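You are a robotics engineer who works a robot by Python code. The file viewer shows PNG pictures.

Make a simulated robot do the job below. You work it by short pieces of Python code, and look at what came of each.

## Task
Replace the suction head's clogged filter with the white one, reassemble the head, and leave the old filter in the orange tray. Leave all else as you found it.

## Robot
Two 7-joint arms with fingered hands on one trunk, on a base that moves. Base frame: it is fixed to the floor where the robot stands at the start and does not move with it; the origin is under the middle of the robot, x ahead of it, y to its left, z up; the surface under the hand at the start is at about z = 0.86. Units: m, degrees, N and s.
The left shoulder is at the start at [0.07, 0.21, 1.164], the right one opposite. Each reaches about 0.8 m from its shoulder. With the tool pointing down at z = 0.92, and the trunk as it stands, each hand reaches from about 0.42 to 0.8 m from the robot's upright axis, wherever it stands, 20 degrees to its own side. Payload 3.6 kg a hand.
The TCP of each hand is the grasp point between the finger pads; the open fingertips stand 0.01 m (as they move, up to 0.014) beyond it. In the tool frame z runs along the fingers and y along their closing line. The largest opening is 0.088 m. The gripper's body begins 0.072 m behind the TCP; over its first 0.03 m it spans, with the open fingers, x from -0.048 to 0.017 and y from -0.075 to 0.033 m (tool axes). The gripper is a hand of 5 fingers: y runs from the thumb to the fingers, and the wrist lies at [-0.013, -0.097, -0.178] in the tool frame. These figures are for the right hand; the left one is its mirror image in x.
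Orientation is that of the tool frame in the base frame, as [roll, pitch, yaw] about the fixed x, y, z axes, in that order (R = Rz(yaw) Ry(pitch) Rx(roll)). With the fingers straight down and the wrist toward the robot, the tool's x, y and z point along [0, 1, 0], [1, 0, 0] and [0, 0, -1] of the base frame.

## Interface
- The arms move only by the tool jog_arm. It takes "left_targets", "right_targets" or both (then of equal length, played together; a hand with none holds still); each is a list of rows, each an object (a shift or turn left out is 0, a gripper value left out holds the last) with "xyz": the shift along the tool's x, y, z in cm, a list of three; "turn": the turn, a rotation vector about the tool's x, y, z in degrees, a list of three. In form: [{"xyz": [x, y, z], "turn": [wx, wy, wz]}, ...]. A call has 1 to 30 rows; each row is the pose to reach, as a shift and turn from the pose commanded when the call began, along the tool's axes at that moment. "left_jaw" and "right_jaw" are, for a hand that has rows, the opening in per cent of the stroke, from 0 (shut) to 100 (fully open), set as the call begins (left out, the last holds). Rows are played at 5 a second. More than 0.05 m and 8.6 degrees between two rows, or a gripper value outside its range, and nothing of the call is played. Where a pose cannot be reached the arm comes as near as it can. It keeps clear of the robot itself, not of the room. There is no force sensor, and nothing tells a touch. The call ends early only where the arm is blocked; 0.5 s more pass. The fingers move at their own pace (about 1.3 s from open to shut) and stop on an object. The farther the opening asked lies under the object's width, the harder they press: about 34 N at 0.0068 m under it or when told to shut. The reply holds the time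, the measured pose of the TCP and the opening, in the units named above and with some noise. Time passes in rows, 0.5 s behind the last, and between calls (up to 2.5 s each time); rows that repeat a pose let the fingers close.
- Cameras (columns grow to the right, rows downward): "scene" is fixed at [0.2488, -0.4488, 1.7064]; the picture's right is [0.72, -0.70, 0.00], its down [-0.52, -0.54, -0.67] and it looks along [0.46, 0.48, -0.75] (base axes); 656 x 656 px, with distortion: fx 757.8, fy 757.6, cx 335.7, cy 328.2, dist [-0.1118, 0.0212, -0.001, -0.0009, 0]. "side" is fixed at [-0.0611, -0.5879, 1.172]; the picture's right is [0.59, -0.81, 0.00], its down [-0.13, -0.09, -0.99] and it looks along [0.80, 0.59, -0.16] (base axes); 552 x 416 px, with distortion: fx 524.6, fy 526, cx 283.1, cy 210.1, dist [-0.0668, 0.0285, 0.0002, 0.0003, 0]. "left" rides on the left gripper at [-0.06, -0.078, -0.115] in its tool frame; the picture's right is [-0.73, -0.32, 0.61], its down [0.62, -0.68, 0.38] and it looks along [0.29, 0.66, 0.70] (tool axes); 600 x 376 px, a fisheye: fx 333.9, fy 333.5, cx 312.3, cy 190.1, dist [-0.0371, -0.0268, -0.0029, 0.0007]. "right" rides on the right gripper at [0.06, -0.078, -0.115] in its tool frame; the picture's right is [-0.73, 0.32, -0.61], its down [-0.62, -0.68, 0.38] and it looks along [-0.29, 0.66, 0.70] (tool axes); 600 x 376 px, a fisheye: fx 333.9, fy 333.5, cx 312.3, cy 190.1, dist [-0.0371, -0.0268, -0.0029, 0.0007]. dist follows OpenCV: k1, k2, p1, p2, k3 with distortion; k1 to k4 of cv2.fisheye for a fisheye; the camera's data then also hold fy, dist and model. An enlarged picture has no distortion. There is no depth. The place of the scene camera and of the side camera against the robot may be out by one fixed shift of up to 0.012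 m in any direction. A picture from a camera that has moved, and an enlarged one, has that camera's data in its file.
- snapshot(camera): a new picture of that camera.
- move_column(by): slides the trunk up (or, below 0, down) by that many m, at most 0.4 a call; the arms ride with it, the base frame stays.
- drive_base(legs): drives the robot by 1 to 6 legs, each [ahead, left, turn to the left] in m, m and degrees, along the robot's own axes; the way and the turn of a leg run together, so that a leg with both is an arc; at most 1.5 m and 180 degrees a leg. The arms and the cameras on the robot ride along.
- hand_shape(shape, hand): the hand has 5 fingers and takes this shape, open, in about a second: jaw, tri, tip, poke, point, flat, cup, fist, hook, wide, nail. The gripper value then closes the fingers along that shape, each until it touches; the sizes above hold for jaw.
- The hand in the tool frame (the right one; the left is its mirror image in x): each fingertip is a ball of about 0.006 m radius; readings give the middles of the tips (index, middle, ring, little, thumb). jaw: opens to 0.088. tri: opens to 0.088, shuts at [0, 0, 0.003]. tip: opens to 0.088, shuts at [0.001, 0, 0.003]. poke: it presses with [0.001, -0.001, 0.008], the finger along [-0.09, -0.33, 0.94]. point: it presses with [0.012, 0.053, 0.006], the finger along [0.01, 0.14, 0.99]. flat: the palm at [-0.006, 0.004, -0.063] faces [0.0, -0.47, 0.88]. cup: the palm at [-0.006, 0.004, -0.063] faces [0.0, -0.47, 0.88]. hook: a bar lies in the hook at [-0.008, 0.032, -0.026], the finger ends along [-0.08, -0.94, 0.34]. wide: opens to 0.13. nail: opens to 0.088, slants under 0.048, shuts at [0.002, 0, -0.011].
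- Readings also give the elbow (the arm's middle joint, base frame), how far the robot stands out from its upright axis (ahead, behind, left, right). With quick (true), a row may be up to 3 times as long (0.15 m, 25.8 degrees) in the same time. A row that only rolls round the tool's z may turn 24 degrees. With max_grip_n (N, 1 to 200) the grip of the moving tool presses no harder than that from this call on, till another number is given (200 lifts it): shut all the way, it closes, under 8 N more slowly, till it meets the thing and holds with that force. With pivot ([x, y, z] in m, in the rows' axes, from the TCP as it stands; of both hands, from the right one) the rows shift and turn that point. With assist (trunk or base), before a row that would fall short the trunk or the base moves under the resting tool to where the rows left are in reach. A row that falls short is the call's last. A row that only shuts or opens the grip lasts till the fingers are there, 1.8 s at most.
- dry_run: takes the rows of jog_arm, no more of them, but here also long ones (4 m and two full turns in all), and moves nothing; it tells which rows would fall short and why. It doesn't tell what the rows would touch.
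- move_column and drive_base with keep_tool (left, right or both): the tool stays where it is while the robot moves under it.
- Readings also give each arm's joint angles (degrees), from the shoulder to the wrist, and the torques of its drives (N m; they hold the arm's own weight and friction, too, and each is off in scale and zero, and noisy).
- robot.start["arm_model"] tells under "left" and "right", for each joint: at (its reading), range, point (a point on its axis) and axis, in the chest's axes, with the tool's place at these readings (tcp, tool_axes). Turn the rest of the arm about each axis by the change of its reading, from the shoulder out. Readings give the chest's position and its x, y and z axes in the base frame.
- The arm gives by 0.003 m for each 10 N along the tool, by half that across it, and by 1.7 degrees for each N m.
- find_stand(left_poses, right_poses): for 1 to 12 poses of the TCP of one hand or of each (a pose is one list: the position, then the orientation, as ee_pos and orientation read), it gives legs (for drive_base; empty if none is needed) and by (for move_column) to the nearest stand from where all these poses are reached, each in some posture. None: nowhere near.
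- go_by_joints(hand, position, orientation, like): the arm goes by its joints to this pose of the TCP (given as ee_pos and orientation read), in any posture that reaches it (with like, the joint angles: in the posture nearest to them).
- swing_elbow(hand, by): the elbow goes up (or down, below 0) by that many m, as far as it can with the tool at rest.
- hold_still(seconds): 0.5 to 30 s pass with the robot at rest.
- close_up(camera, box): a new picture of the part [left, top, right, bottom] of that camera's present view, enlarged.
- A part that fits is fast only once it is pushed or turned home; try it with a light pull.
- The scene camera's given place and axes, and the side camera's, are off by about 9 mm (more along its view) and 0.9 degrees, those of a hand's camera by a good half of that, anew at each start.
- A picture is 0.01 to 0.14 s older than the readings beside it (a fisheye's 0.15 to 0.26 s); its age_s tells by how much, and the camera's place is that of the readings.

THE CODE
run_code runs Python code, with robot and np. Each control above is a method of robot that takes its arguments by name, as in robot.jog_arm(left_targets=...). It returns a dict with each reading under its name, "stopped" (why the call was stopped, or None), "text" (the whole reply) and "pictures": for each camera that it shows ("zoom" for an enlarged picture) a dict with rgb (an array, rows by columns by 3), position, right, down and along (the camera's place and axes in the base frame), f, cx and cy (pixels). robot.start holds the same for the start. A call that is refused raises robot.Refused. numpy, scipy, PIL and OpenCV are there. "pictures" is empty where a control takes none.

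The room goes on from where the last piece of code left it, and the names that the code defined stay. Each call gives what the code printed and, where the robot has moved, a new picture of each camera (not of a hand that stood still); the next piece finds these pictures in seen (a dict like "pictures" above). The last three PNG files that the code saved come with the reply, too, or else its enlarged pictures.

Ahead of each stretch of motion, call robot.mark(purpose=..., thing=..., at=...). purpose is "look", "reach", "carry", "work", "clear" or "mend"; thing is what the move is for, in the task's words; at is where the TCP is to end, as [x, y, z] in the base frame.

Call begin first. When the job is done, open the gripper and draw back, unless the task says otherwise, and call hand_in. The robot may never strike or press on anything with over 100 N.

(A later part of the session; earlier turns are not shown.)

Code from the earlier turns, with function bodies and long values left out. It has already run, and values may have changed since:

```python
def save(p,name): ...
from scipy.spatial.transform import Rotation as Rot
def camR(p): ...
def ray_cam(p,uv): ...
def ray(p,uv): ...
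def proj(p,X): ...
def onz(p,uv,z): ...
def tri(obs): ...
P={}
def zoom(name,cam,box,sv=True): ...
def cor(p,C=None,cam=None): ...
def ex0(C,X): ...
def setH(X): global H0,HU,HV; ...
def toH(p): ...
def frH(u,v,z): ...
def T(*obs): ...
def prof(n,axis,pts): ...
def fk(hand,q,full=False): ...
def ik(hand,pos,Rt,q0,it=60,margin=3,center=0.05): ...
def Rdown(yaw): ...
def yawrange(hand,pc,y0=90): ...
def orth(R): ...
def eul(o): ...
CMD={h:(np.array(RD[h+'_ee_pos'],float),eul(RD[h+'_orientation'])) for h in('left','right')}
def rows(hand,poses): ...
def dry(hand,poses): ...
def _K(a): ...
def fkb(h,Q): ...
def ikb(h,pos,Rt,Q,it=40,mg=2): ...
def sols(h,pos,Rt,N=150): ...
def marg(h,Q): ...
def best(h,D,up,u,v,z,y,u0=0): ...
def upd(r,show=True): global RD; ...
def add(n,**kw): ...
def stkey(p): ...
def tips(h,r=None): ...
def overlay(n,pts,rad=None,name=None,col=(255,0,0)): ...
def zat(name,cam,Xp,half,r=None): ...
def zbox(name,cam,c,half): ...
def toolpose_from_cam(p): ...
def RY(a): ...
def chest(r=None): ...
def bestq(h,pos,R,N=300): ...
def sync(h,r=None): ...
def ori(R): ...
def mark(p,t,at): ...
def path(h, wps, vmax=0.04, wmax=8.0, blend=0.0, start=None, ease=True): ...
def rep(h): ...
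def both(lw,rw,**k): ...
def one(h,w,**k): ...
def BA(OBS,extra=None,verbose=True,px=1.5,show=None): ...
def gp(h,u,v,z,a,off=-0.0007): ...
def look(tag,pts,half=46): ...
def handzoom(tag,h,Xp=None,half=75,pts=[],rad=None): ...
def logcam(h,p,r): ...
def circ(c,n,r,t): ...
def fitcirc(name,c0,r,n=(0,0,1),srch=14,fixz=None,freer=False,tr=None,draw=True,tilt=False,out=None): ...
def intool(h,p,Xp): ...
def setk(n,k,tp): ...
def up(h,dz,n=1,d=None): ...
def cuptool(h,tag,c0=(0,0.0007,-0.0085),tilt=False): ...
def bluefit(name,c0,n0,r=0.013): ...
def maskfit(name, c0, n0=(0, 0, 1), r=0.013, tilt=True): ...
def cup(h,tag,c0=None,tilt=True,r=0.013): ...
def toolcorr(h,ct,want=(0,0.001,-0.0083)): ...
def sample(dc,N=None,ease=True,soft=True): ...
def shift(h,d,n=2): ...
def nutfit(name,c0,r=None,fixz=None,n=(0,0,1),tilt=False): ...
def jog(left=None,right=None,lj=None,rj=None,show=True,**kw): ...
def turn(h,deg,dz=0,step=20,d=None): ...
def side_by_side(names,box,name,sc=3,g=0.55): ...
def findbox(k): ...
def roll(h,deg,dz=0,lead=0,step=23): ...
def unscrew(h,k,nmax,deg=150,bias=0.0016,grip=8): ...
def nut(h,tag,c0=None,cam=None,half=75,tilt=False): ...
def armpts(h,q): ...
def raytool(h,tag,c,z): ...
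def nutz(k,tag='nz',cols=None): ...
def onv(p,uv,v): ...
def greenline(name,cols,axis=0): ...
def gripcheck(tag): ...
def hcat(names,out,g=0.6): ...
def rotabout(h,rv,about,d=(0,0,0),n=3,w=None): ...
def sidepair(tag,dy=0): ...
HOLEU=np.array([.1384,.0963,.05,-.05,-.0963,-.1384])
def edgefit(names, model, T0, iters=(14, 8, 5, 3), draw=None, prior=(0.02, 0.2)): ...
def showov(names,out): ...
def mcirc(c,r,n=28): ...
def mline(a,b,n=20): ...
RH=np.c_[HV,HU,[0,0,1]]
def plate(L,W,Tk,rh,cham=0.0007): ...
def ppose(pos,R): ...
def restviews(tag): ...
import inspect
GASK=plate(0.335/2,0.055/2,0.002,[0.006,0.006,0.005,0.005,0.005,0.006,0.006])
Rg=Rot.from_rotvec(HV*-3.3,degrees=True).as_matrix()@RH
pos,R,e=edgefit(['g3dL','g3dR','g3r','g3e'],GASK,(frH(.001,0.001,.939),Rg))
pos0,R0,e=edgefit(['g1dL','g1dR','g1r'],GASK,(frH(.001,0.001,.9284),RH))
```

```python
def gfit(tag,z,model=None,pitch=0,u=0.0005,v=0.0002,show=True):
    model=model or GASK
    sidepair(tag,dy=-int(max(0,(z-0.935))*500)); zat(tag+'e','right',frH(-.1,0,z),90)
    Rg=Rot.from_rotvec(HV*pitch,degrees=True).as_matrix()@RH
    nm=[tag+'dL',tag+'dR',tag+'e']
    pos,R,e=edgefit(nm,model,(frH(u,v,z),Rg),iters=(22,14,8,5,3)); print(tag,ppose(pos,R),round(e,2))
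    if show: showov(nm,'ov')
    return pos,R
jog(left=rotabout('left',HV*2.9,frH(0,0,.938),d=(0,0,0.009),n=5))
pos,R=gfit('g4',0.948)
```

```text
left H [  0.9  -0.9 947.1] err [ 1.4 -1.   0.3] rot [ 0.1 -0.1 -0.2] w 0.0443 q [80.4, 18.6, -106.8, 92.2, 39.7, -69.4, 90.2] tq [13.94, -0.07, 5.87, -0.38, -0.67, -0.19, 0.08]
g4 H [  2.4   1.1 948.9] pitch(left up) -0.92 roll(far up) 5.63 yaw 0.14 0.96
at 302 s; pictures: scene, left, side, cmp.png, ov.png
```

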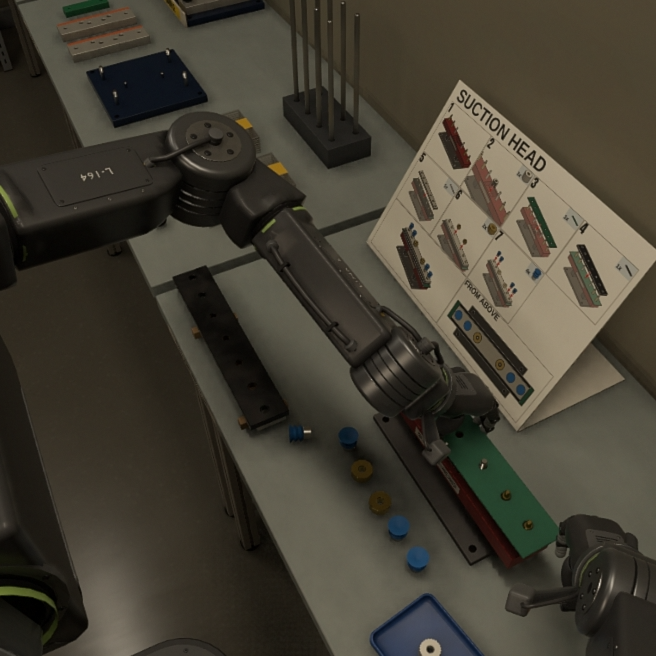

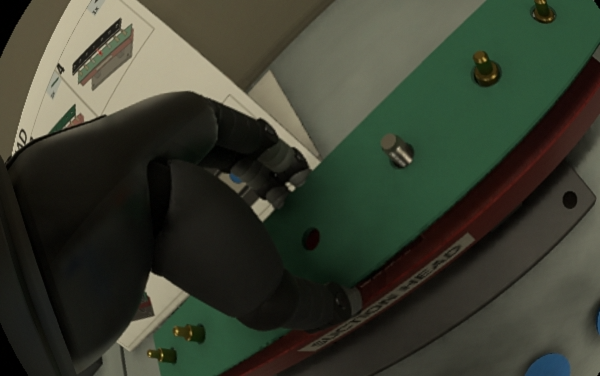

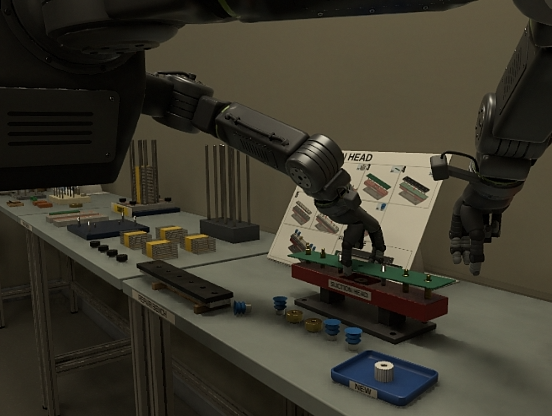

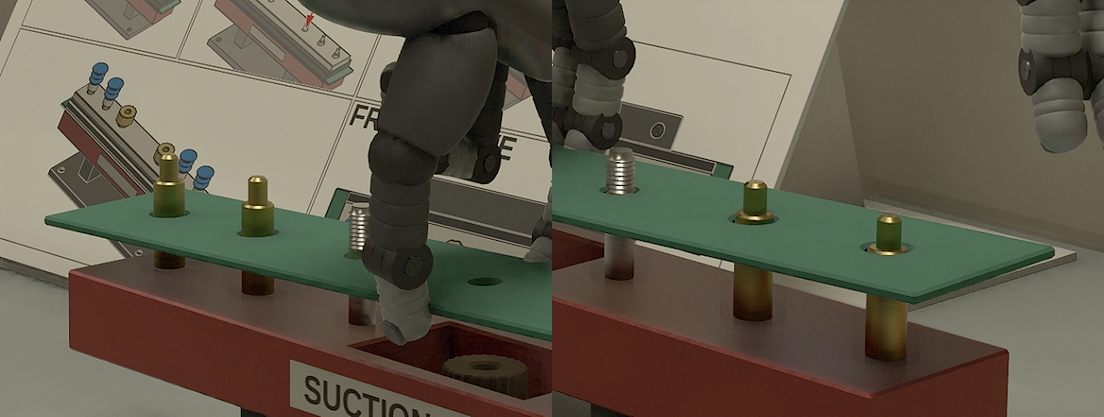

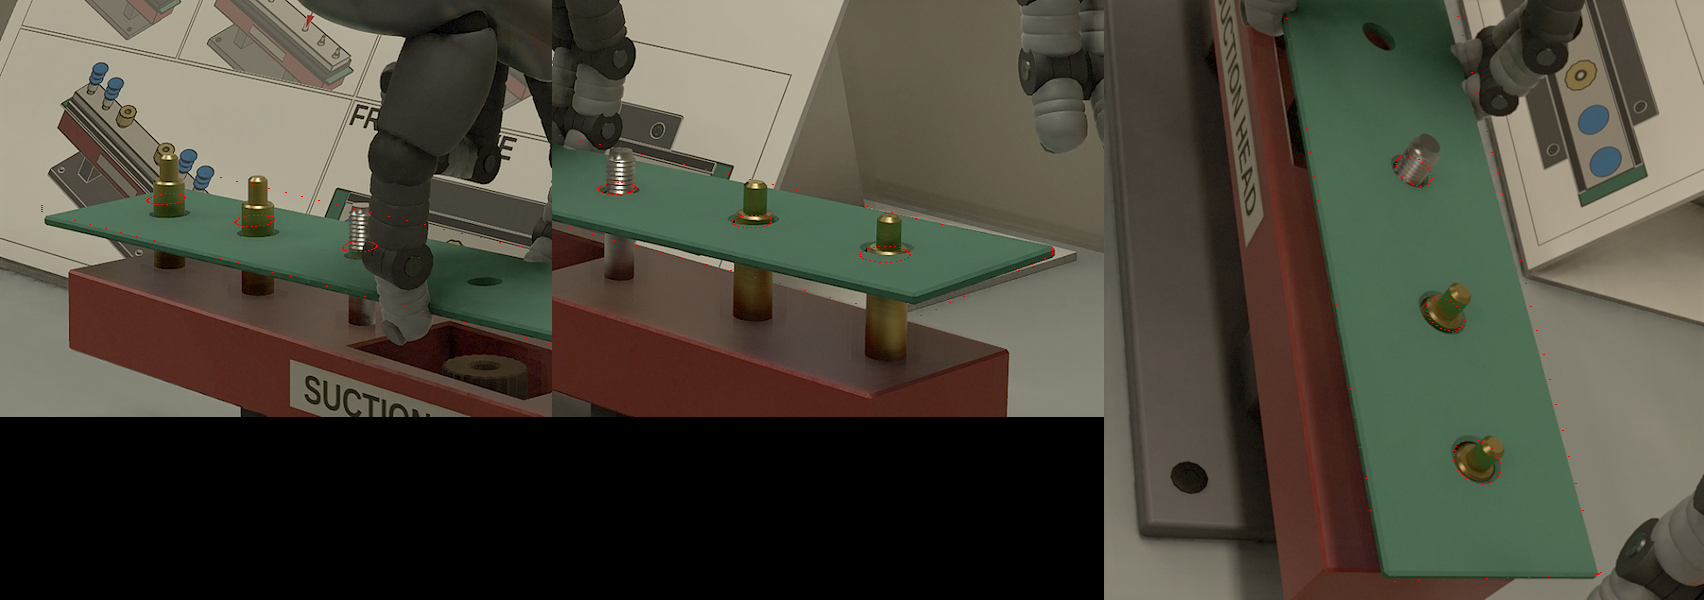

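```python
def gfit2(tag,z,model=None,pitches=(-3,-2,-1,0,1,2),u=0.0005,v=0.0002,nm=None,dzs=(0,)):
    model=model or GASK; nm=nm or [tag+'dL',tag+'dR',tag+'e']; best=[]
    for pt in pitches:
      for dz in dzs:
        Rg=Rot.from_rotvec(HV*pt,degrees=True).as_matrix()@RH
        pos,R,e=edgefit(nm,model,(frH(u,v,z+dz),Rg),iters=(10,6,4,3),draw=[]); best.append((e,pos,R)); 
        print('  ',ppose(pos,R),round(e,2))
    return best
b=gfit2('g4',0.9475,pitches=(-3,-2.5,-2,-1.5))
e,pos,R=b[1]; pos,R,e=edgefit(['g4dL','g4dR','g4e'],GASK,(pos,R),iters=(4,3)); showov(['g4dL','g4dR','g4e'],'ov'); print(ppose(pos,R)); print([(toH(x)*1000).round(1) for x in tips('left')])
```

```text
H [  1.    0.2 947.8] pitch(left up) -2.25 roll(far up) 2.69 yaw -0.11 0.53
   H [  1.    0.2 947.8] pitch(left up) -2.25 roll(far up) 2.66 yaw -0.10 0.52
   H [  1.    0.2 947.8] pitch(left up) -2.25 roll(far up) 2.67 yaw -0.10 0.52
   H [  1.    0.2 947.8] pitch(left up) -2.25 roll(far up) 2.67 yaw -0.10 0.53
H [  1.    0.2 947.9] pitch(left up) -2.25 roll(far up) 2.68 yaw -0.10
[array([ -6.9,  27.9, 943.5]), array([  8. ,  26.8, 945. ]), array([ 18.7,  -5.9, 998.7]), array([  28.9,   -5.9, 1004.1]), array([  0.5, -28.6, 943.2])]
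at 302 s; pictures: ov.png
```

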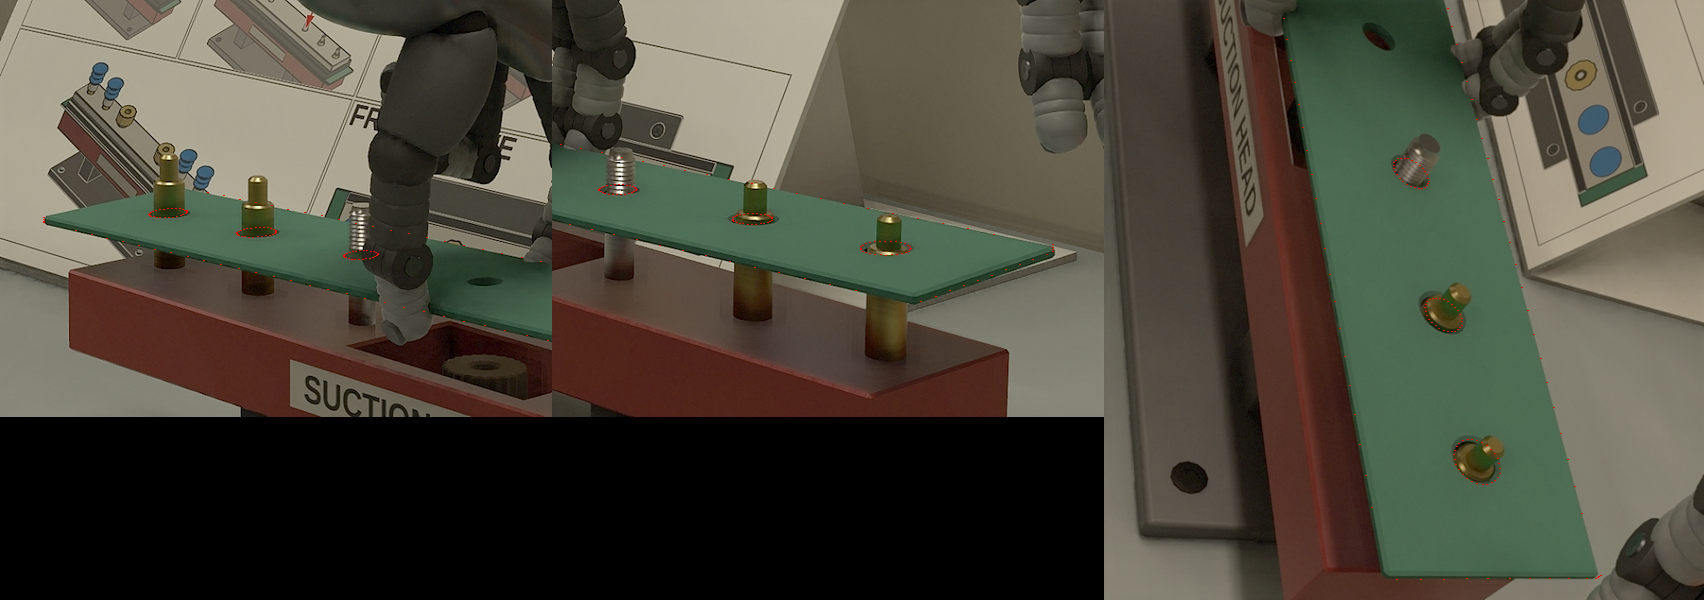

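```python
jog(left=shift('left',-HU*0.0009,2)+[(CMD['left'][0]-HU*0.0009+np.array([0,0,z]),CMD['left'][1]) for z in (0.002,0.004,0.006,0.0075,0.008)])
sidepair('g5',dy=-10); zat('g5e','right',frH(-.1,0,.955),90)
b=gfit2('g5',0.956,pitches=(-4,-3,-2,-1,0))
e,pos,R=min(b,key=lambda x:x[0]); pos,R,e=edgefit(['g5dL','g5dR','g5e'],GASK,(pos,R),iters=(4,3)); showov(['g5dL','g5dR','g5e'],'ov'); print(ppose(pos,R)); print([(toH(x)*1000).round(1) for x in tips('left')])
```

```text
left H [ -0.8  -0.5 954. ] err [ 0.6 -0.6 -0.8] rot [ 0.1 -0.1 -0.2] w 0.0446 q [81.1, 18.7, -106.1, 92.7, 40.5, -70.1, 89.6] tq [14.43, 0.17, 6.13, -0.86, -0.81, 0.01, 0.09]
   H [  0.9   0.6 957.4] pitch(left up) -3.79 roll(far up) 4.74 yaw 0.12 0.51
   H [  0.9   0.6 957.4] pitch(left up) -3.79 roll(far up) 4.71 yaw 0.12 0.52
   H [ -2.6  -0.3 958.2] pitch(left up) -3.43 roll(far up) 4.59 yaw 0.71 0.72
   H [  2.7   5.5 952.1] pitch(left up) -0.44 roll(far up) 0.34 yaw -0.18 0.28
   H [  2.5   4.6 954.3] pitch(left up) 0.62 roll(far up) 2.80 yaw 0.16 0.39
H [  2.8   5.9 951.7] pitch(left up) -0.44 roll(far up) 0.20 yaw -0.10
[array([ -7.2,  28.8, 950.6]), array([  7. ,  26.7, 951.5]), array([  17. ,   -6.5, 1005.3]), array([  27.4,   -7.3, 1008.9]), array([  0.2, -29.7, 951.3])]
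at 304 s; pictures: scene, left, side, cmp.png, ov.png
```

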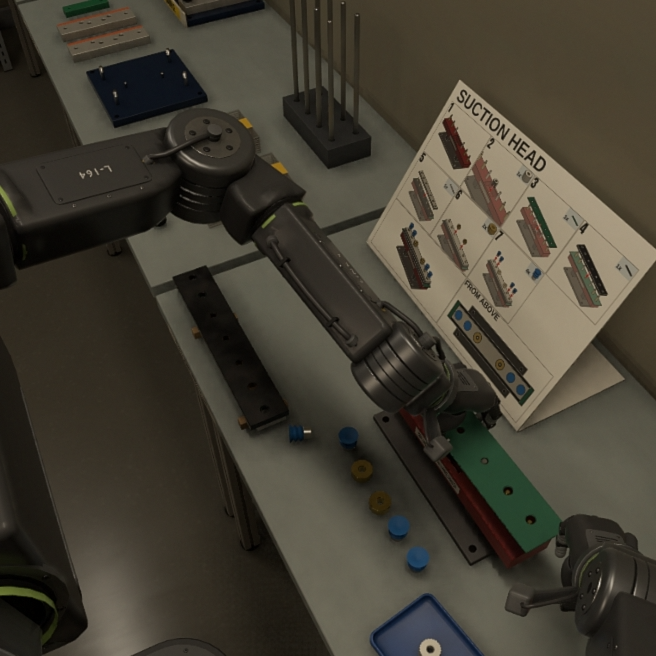

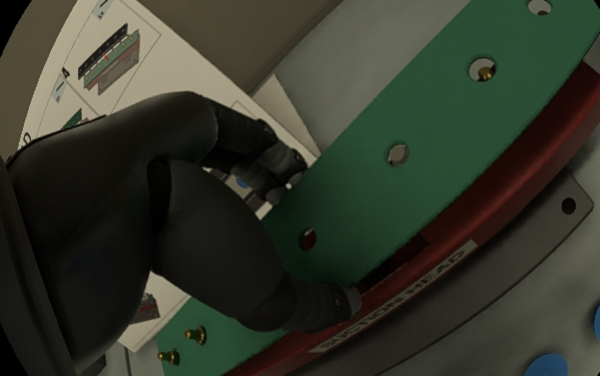

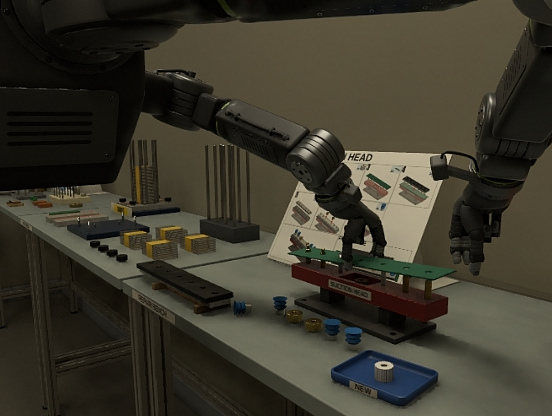

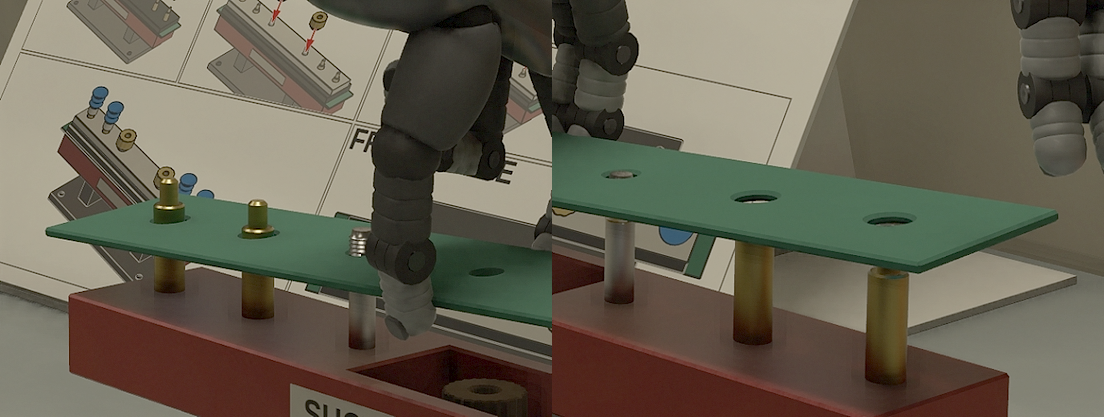

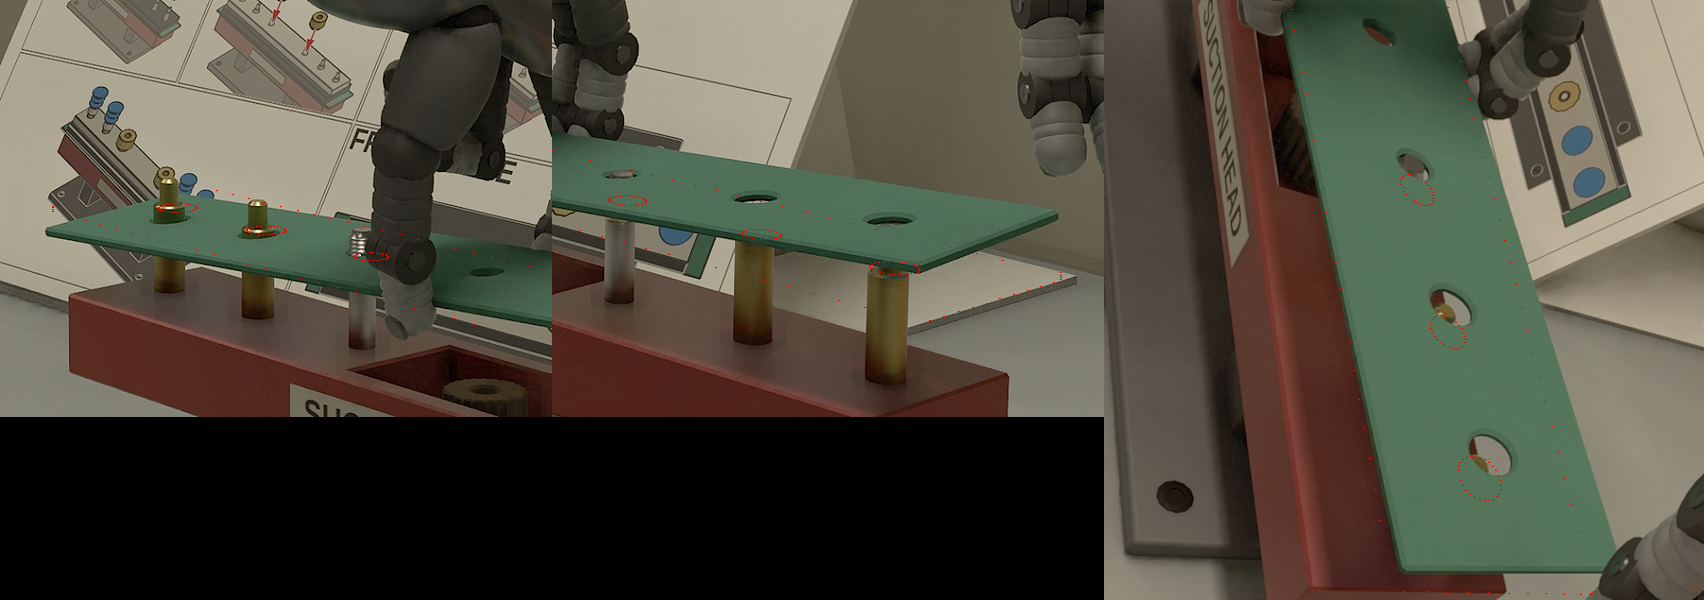

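```python
def gtrack(tag,T0,model=None,dy=-10,z=None,it=(14,8,5,3),ref=None):
    model=model or GASK
    sidepair(tag,dy=dy); zat(tag+'e','right',T0[0]-HU*0.1,90); nm=[tag+'dL',tag+'dR',tag+'e']
    pos,R,e=edgefit(nm,model,T0,iters=it); showov(nm,'ov'); print(tag,ppose(pos,R),round(e,2)); return pos,R
G5=(b[0][1],b[0][2])
G6=gtrack('g6',G5)
zat('g6r','right',tips('left')[[0,4]].mean(0),40); save(P['g6r'],'g6r.png')
print(robot.snapshot(camera='side')['time'])
```

```text
g6 H [  1.    0.6 957.4] pitch(left up) -3.79 roll(far up) 4.73 yaw 0.11 0.57
Traceback (most recent call last):
  File "code104", line 8, in <module>
    print(robot.snapshot(camera='side')['time'])
          ~~~~~~~~~~~~~~~~~~~~~~~~~~~~~^^^^^^^^
KeyError: 'time'
at 304 s; pictures: cmp.png, ov.png, g6r.png
```

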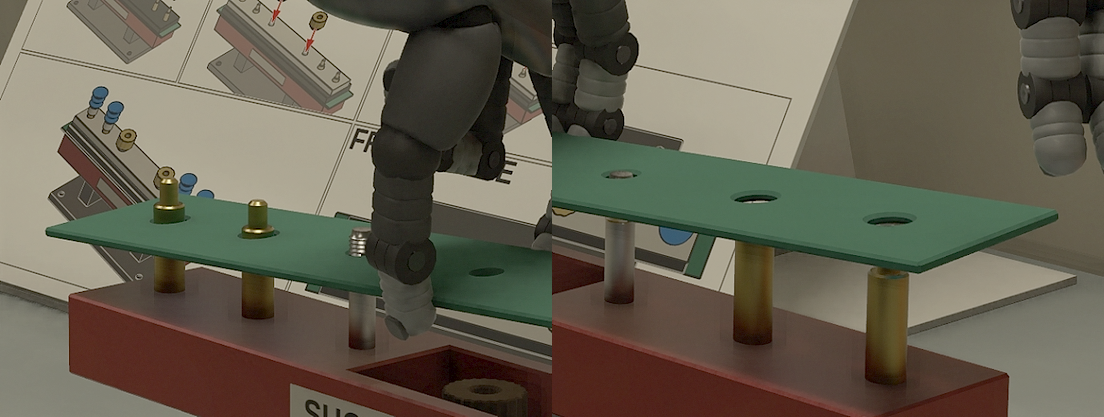

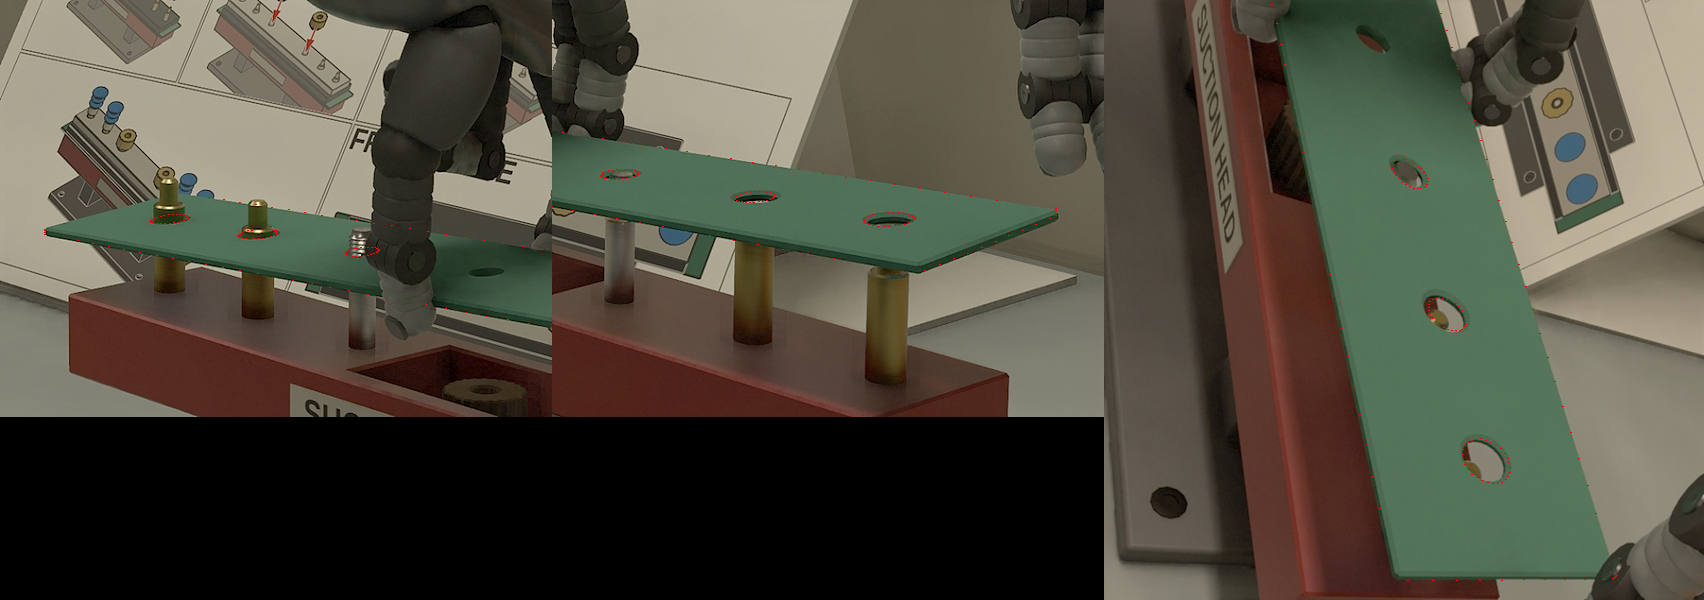

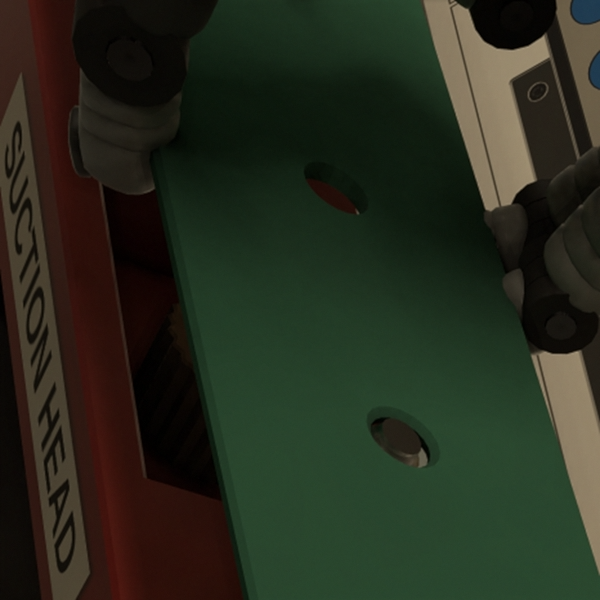

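```python
print([(toH(x)*1000).round(1) for x in tips('right')])
jog(left=rotabout('left',HV*3.0,G6[0],d=(0,0,0.007),n=6))
T0=(G6[0]+[0,0,0.007],Rot.from_rotvec(HV*2.0,degrees=True).as_matrix()@G6[1])
G7=gtrack('g7',T0,dy=-14,it=(20,14,8,5,3))
```

```text
[array([-191.6,  -10.1,  994.6]), array([-200.8,    1. ,  996.3]), array([-234.4,   -9.3, 1046.1]), array([-240.6,   -2.9, 1050.7]), array([-237.6,  -39.3,  996.8])]
left H [ -0.8  -0.4 961.2] err [ 0.4 -0.5 -0.5] rot [ 0.1 -0.  -0.2] w 0.044 q [83.3, 16.9, -107.5, 92.3, 42.7, -72.5, 88.9] tq [13.7, -0.48, 5.98, -0.63, -0.66, -0.08, 0.08]
g7 H [  0.9   1.2 964.5] pitch(left up) -3.92 roll(far up) 4.64 yaw 0.69 0.61
at 306 s; pictures: scene, left, side, cmp.png, ov.png
```

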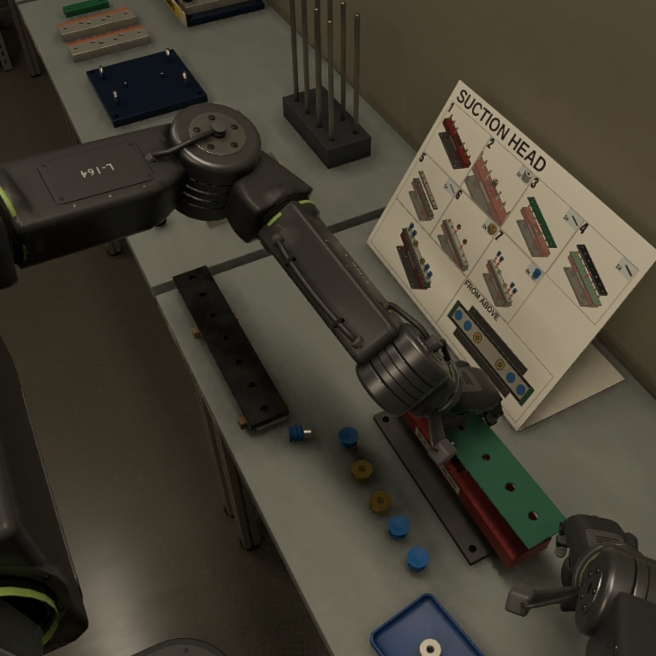

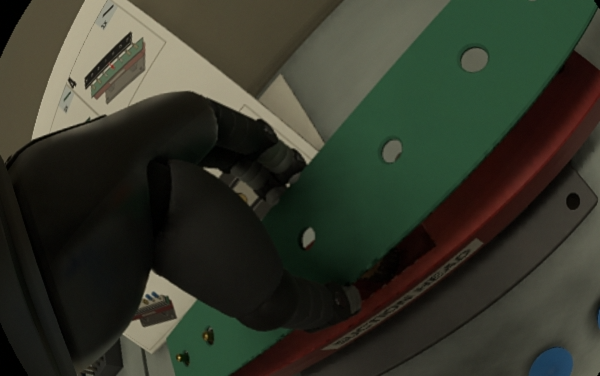

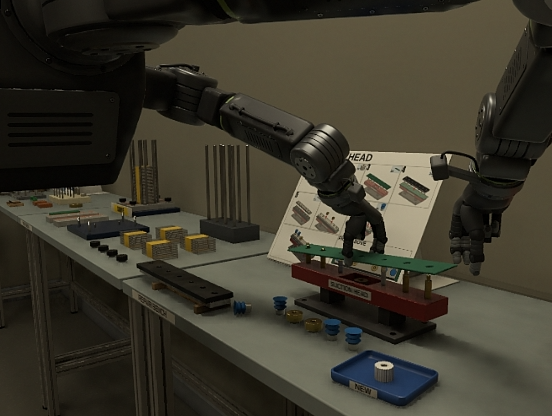

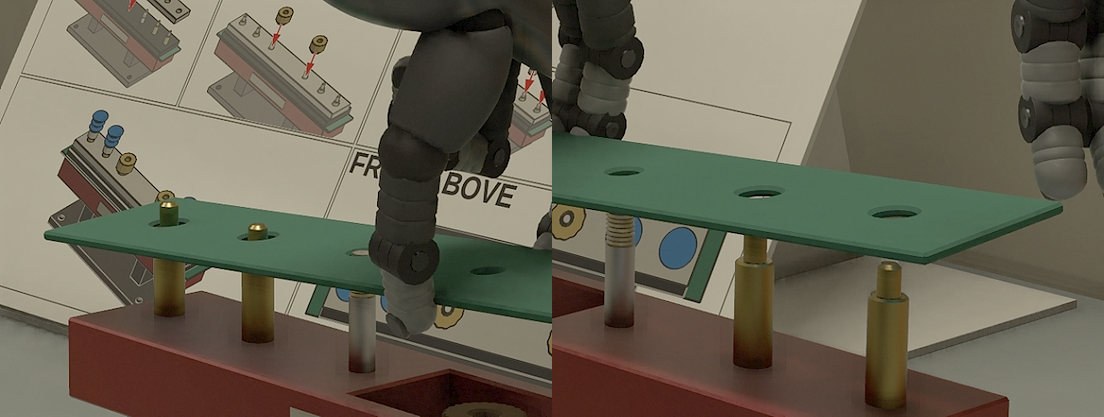

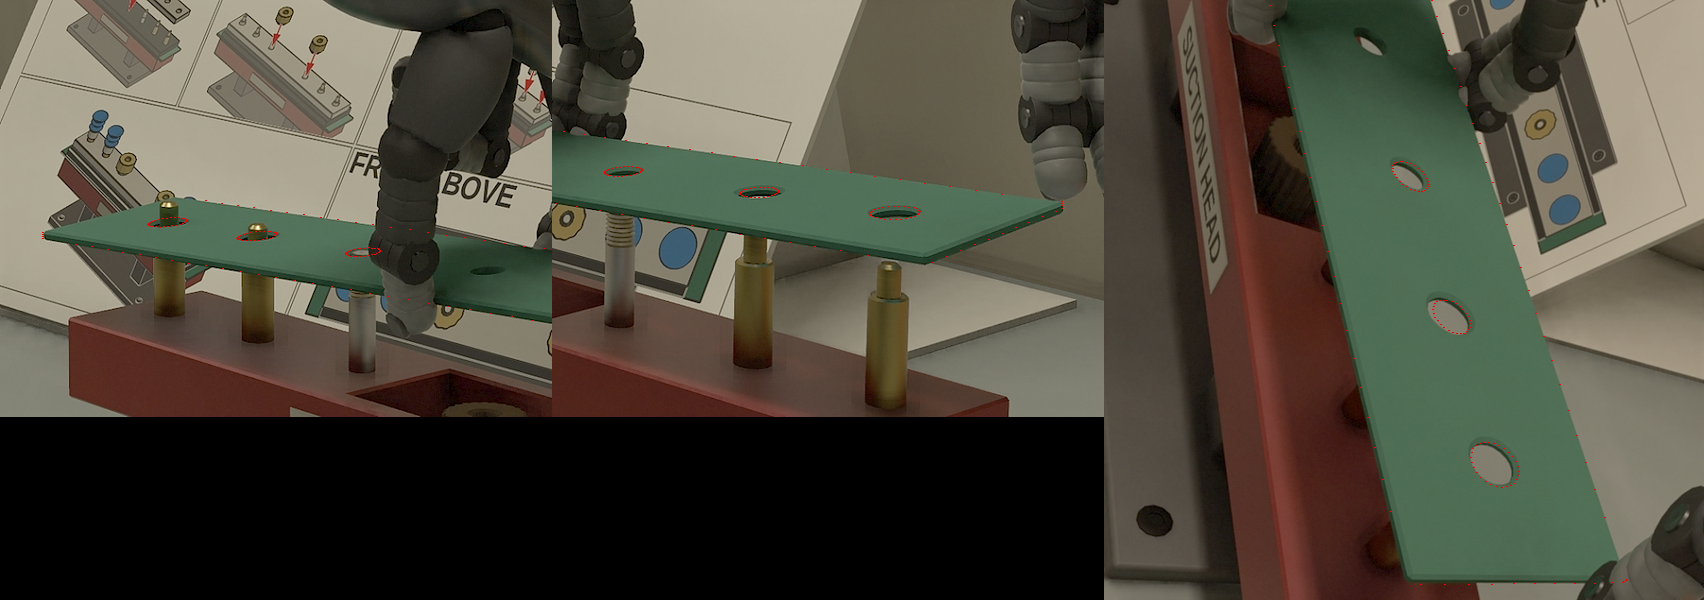

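```python
r=robot.hold_still(seconds=2); upd(r,False)
G8=gtrack('g8',G7,dy=-14,it=(20,14,8,5,3))
print([(toH(x)*1000).round(1) for x in tips('left')])
zat('g8r','right',tips('left')[[0,4]].mean(0),40); overlay('g8r',tips('left')[[0,1,4]],0.006)
```

```text
g8 H [  1.4   1.2 964.6] pitch(left up) -2.49 roll(far up) 4.98 yaw 0.30 0.76
[array([ -7. ,  28.9, 957.3]), array([  6.9,  27.6, 958.1]), array([  15.1,   -6.7, 1010.9]), array([  24.4,   -7.1, 1017.2]), array([  0.6, -29.2, 958.3])]
at 308 s; pictures: scene, side, cmp.png, ov.png, g8r.png
```

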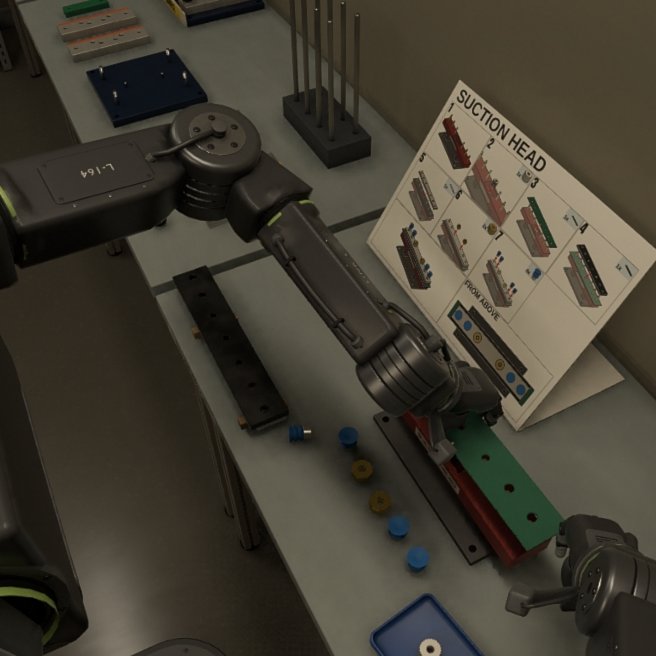

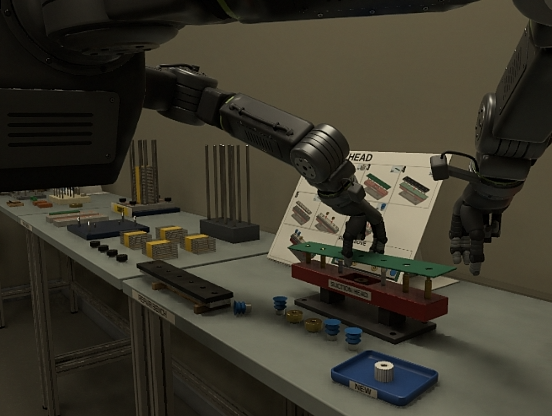

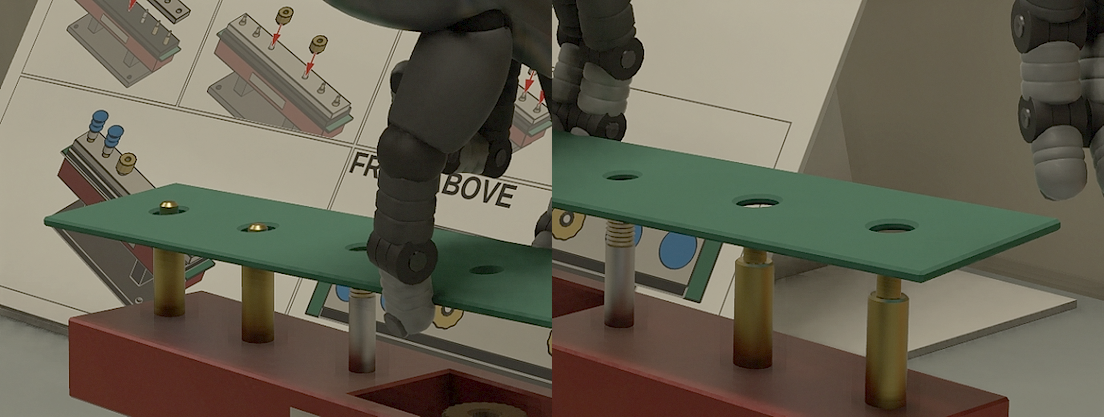

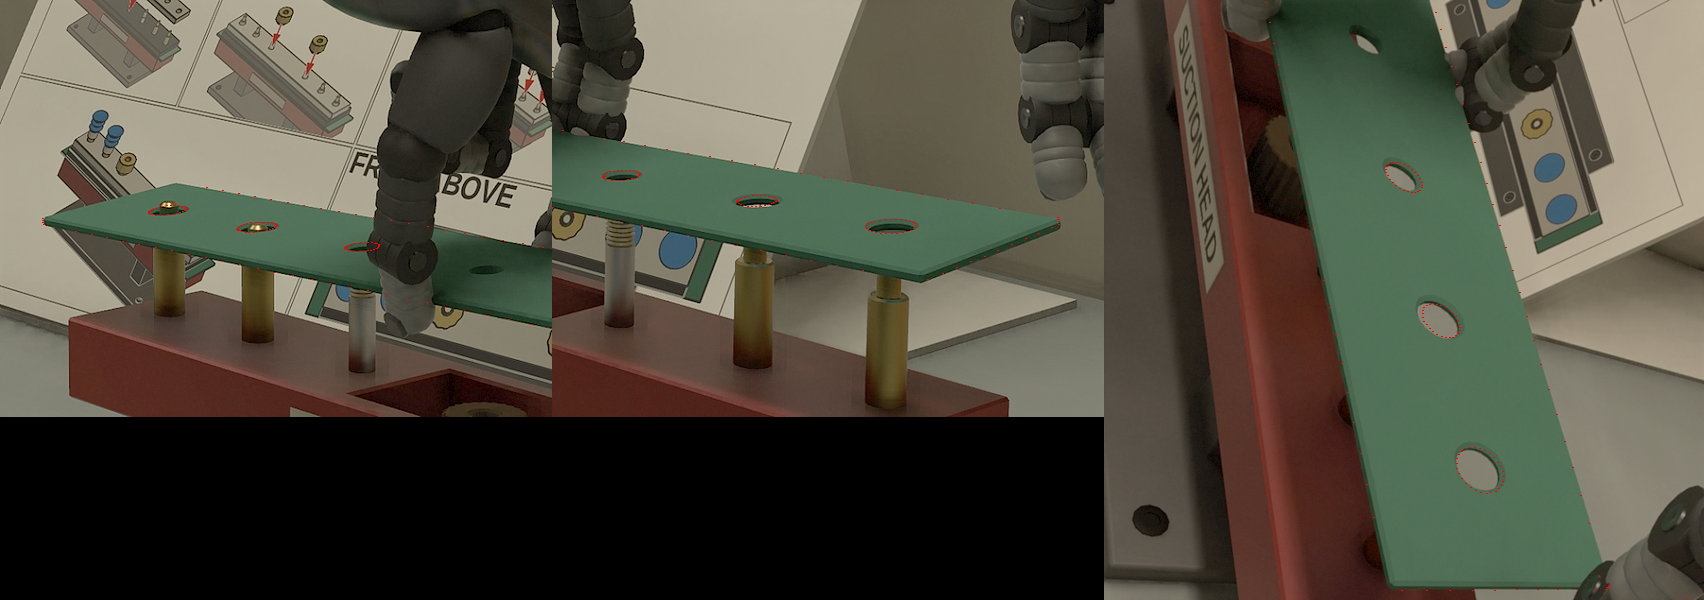

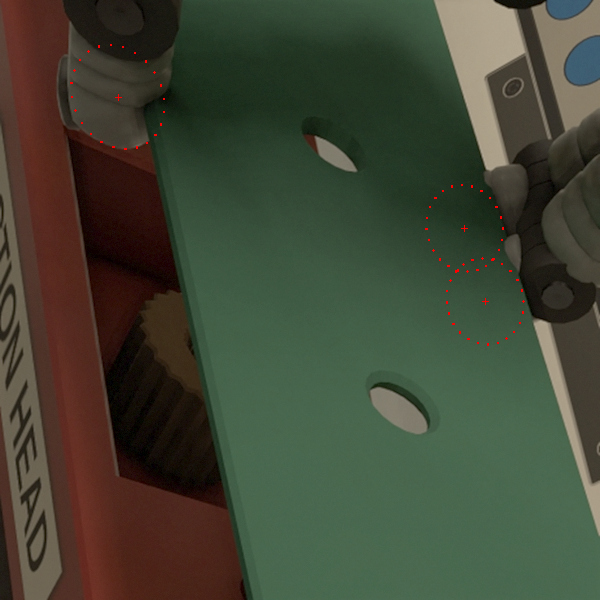

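```python
jog(left=rotabout('left',HV*-1.5,G8[0],d=(0,0,0.022),n=8))
T0=(G8[0]+[0,0,0.022],G8[1])
sidepair('g9',dy=-26); zat('g9e','right',T0[0]-HU*0.1,110)
b=gfit2('g9',0.9866,pitches=(-5,-4,-3,-2,-1,0,1),u=.0014,v=.0012)
print([(toH(x)*1000).round(1) for x in tips('left')])
```

```text
left H [ -0.3  -0.3 982.9] err [ 1.1 -0.4 -0.8] rot [-0.1  0.  -0.1] w 0.0441 q [87.7, 18.0, -109.2, 94.9, 46.2, -70.9, 90.5] tq [14.25, -0.7, 6.22, -1.29, -0.57, -0.12, 0.06]
   H [  1.8   1.5 985.6] pitch(left up) -4.39 roll(far up) 5.38 yaw 0.40 0.83
   H [  1.7   1.4 985.7] pitch(left up) -4.38 roll(far up) 5.38 yaw 0.41 0.84
   H [  1.8   1.5 985.6] pitch(left up) -4.40 roll(far up) 5.41 yaw 0.34 0.92
   H [  2.3   1.3 987.2] pitch(left up) -2.89 roll(far up) 3.33 yaw 0.49 0.6
   H [  1.8   0.6 986.9] pitch(left up) -0.45 roll(far up) -1.64 yaw 0.49 0.13
   H [  3.3   2.1 985. ] pitch(left up) 0.16 roll(far up) 0.96 yaw 1.43 0.12
   H [  4.4   1.4 987.1] pitch(left up) 2.04 roll(far up) 1.58 yaw 2.06 0.15
[array([ -6.5,  28.9, 979.3]), array([  7.4,  28.4, 980.3]), array([  17.1,   -6.7, 1032.2]), array([  26.6,   -7.1, 1038.3]), array([  1. , -29.1, 980.1])]
at 310 s; pictures: scene, left, side, cmp.png
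```

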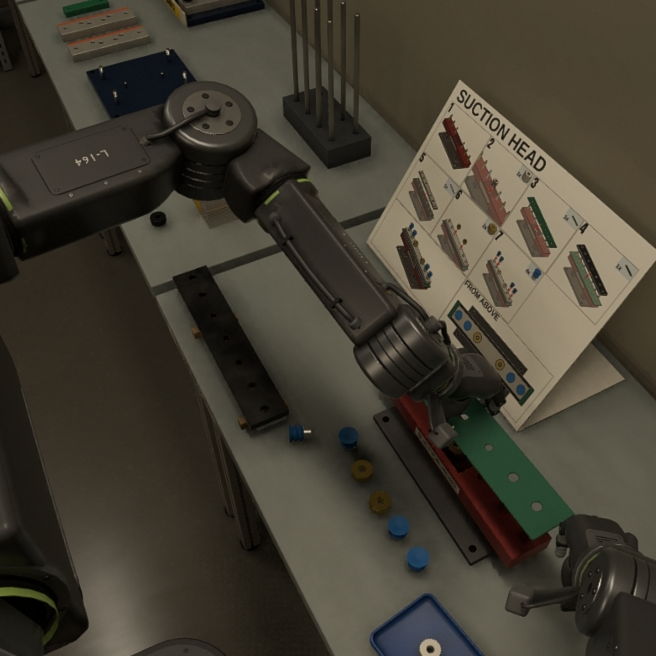

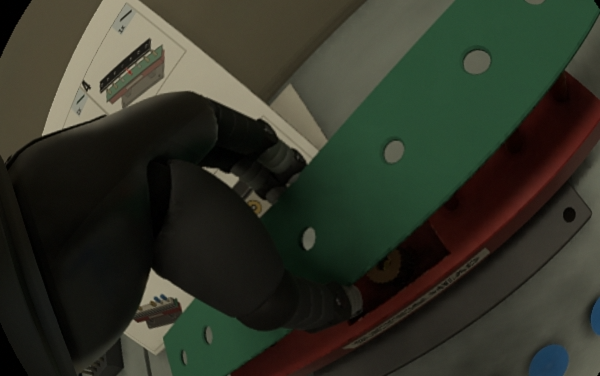

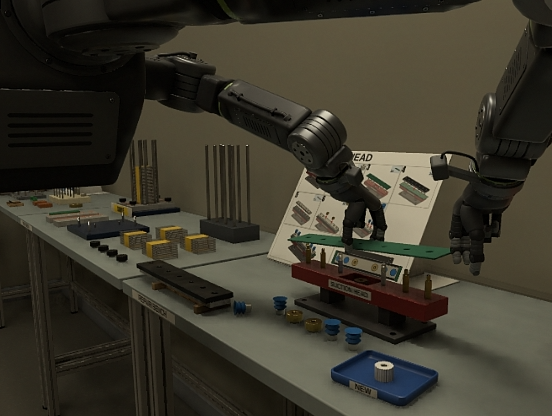

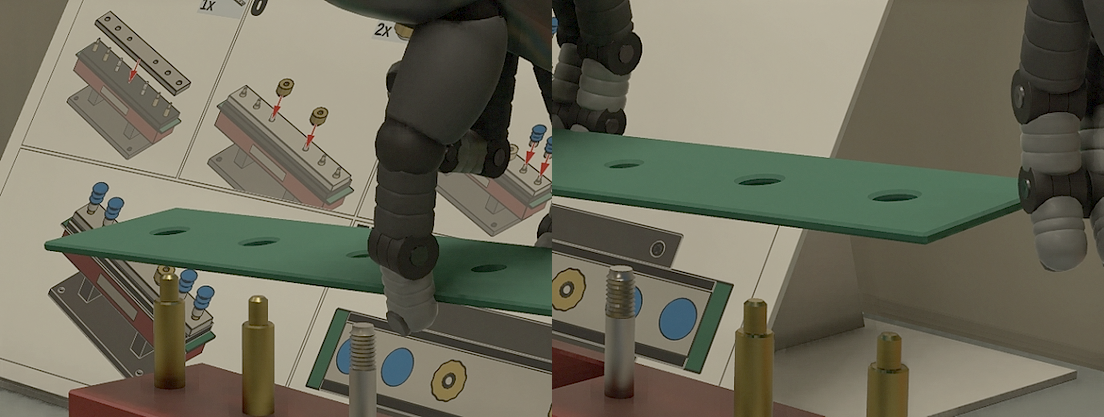

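```python
e,pos,R=b[0]; G9=(pos,R)
pL,RL=CMD['left']
Q=Rot.from_rotvec(HV*4.4+HU*0,degrees=True).as_matrix()
# roll sign test
for s in (1,-1):
    Qr=Rot.from_rotvec(HU*3.0*s,degrees=True).as_matrix(); print(s,ppose(pos,Qr@Q@R))
```

```text
1 H [  1.8   1.5 985.6] pitch(left up) 0.01 roll(far up) 2.39 yaw 0.19
-1 H [  1.8   1.5 985.6] pitch(left up) -0.00 roll(far up) 8.39 yaw 0.19
at 310 s; pictures: none, as the robot has not moved
```

```python
Q=Rot.from_rotvec(HU*3.0,degrees=True).as_matrix()@Rot.from_rotvec(HV*4.4,degrees=True).as_matrix()
GOFF=Q@(pL-pos)   # TCP relative to gasket top centre when level
RG=Q@RL
def gat(u,v,z): return (frH(u,v,z)+GOFF,RG)
w=[gat(.06,-.075,.992),gat(.3185,-.1795,.96),gat(.3185,-.1795,.922)]
print(dry('left',w)['text'][:300])
mark('carry','gasket',w[-1][0])
rows_=one('left',w,vmax=0.022,blend=[0.04,0.03]); print(len(rows_))
jog(left=rows_)
restviews('g10')
pos,R,e=edgefit(['g10s','g10d'],GASK,(frH(.3185,-.1795,.922),RH),iters=(22,14,8,5,3)); print(ppose(pos,R),e); showov(['g10s','g10d'],'ov')
zat('pk0s','scene',frH(0,0,.92),55); zat('pk0d','side',frH(0,0,.925),46); zat('pk0r','right',frH(0,0,.92),45)
side_by_side if False else None
hcat(['pk0s','pk0d','pk0r'],'cmp')
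```

```text
every row is in reach
left fingertips at the last pose, as now bent (base frame): [[0.648, 0.163, 0.913], [0.651, 0.177, 0.916], [0.623, 0.191, 0.97], [0.625, 0.2, 0.976], [0.595, 0.186, 0.917]]
21
left H [ 315.5 -181.5  920.3] err [-0.1 -0.5  0.4] rot [0.1 0.2 0.1] w 0.0438 q [84.6, 82.3, -127.2, 131.4, 17.0, -55.3, 78.3] tq [4.5, 0.29, 4.61, 1.16, -0.55, -0.11, 0.14]
H [ 316.7 -179.3  922.6] pitch(left up) -0.97 roll(far up) 2.97 yaw 0.26 0.9114275512505433
at 316 s; pictures: scene, left, side, ov.png, cmp.png
```

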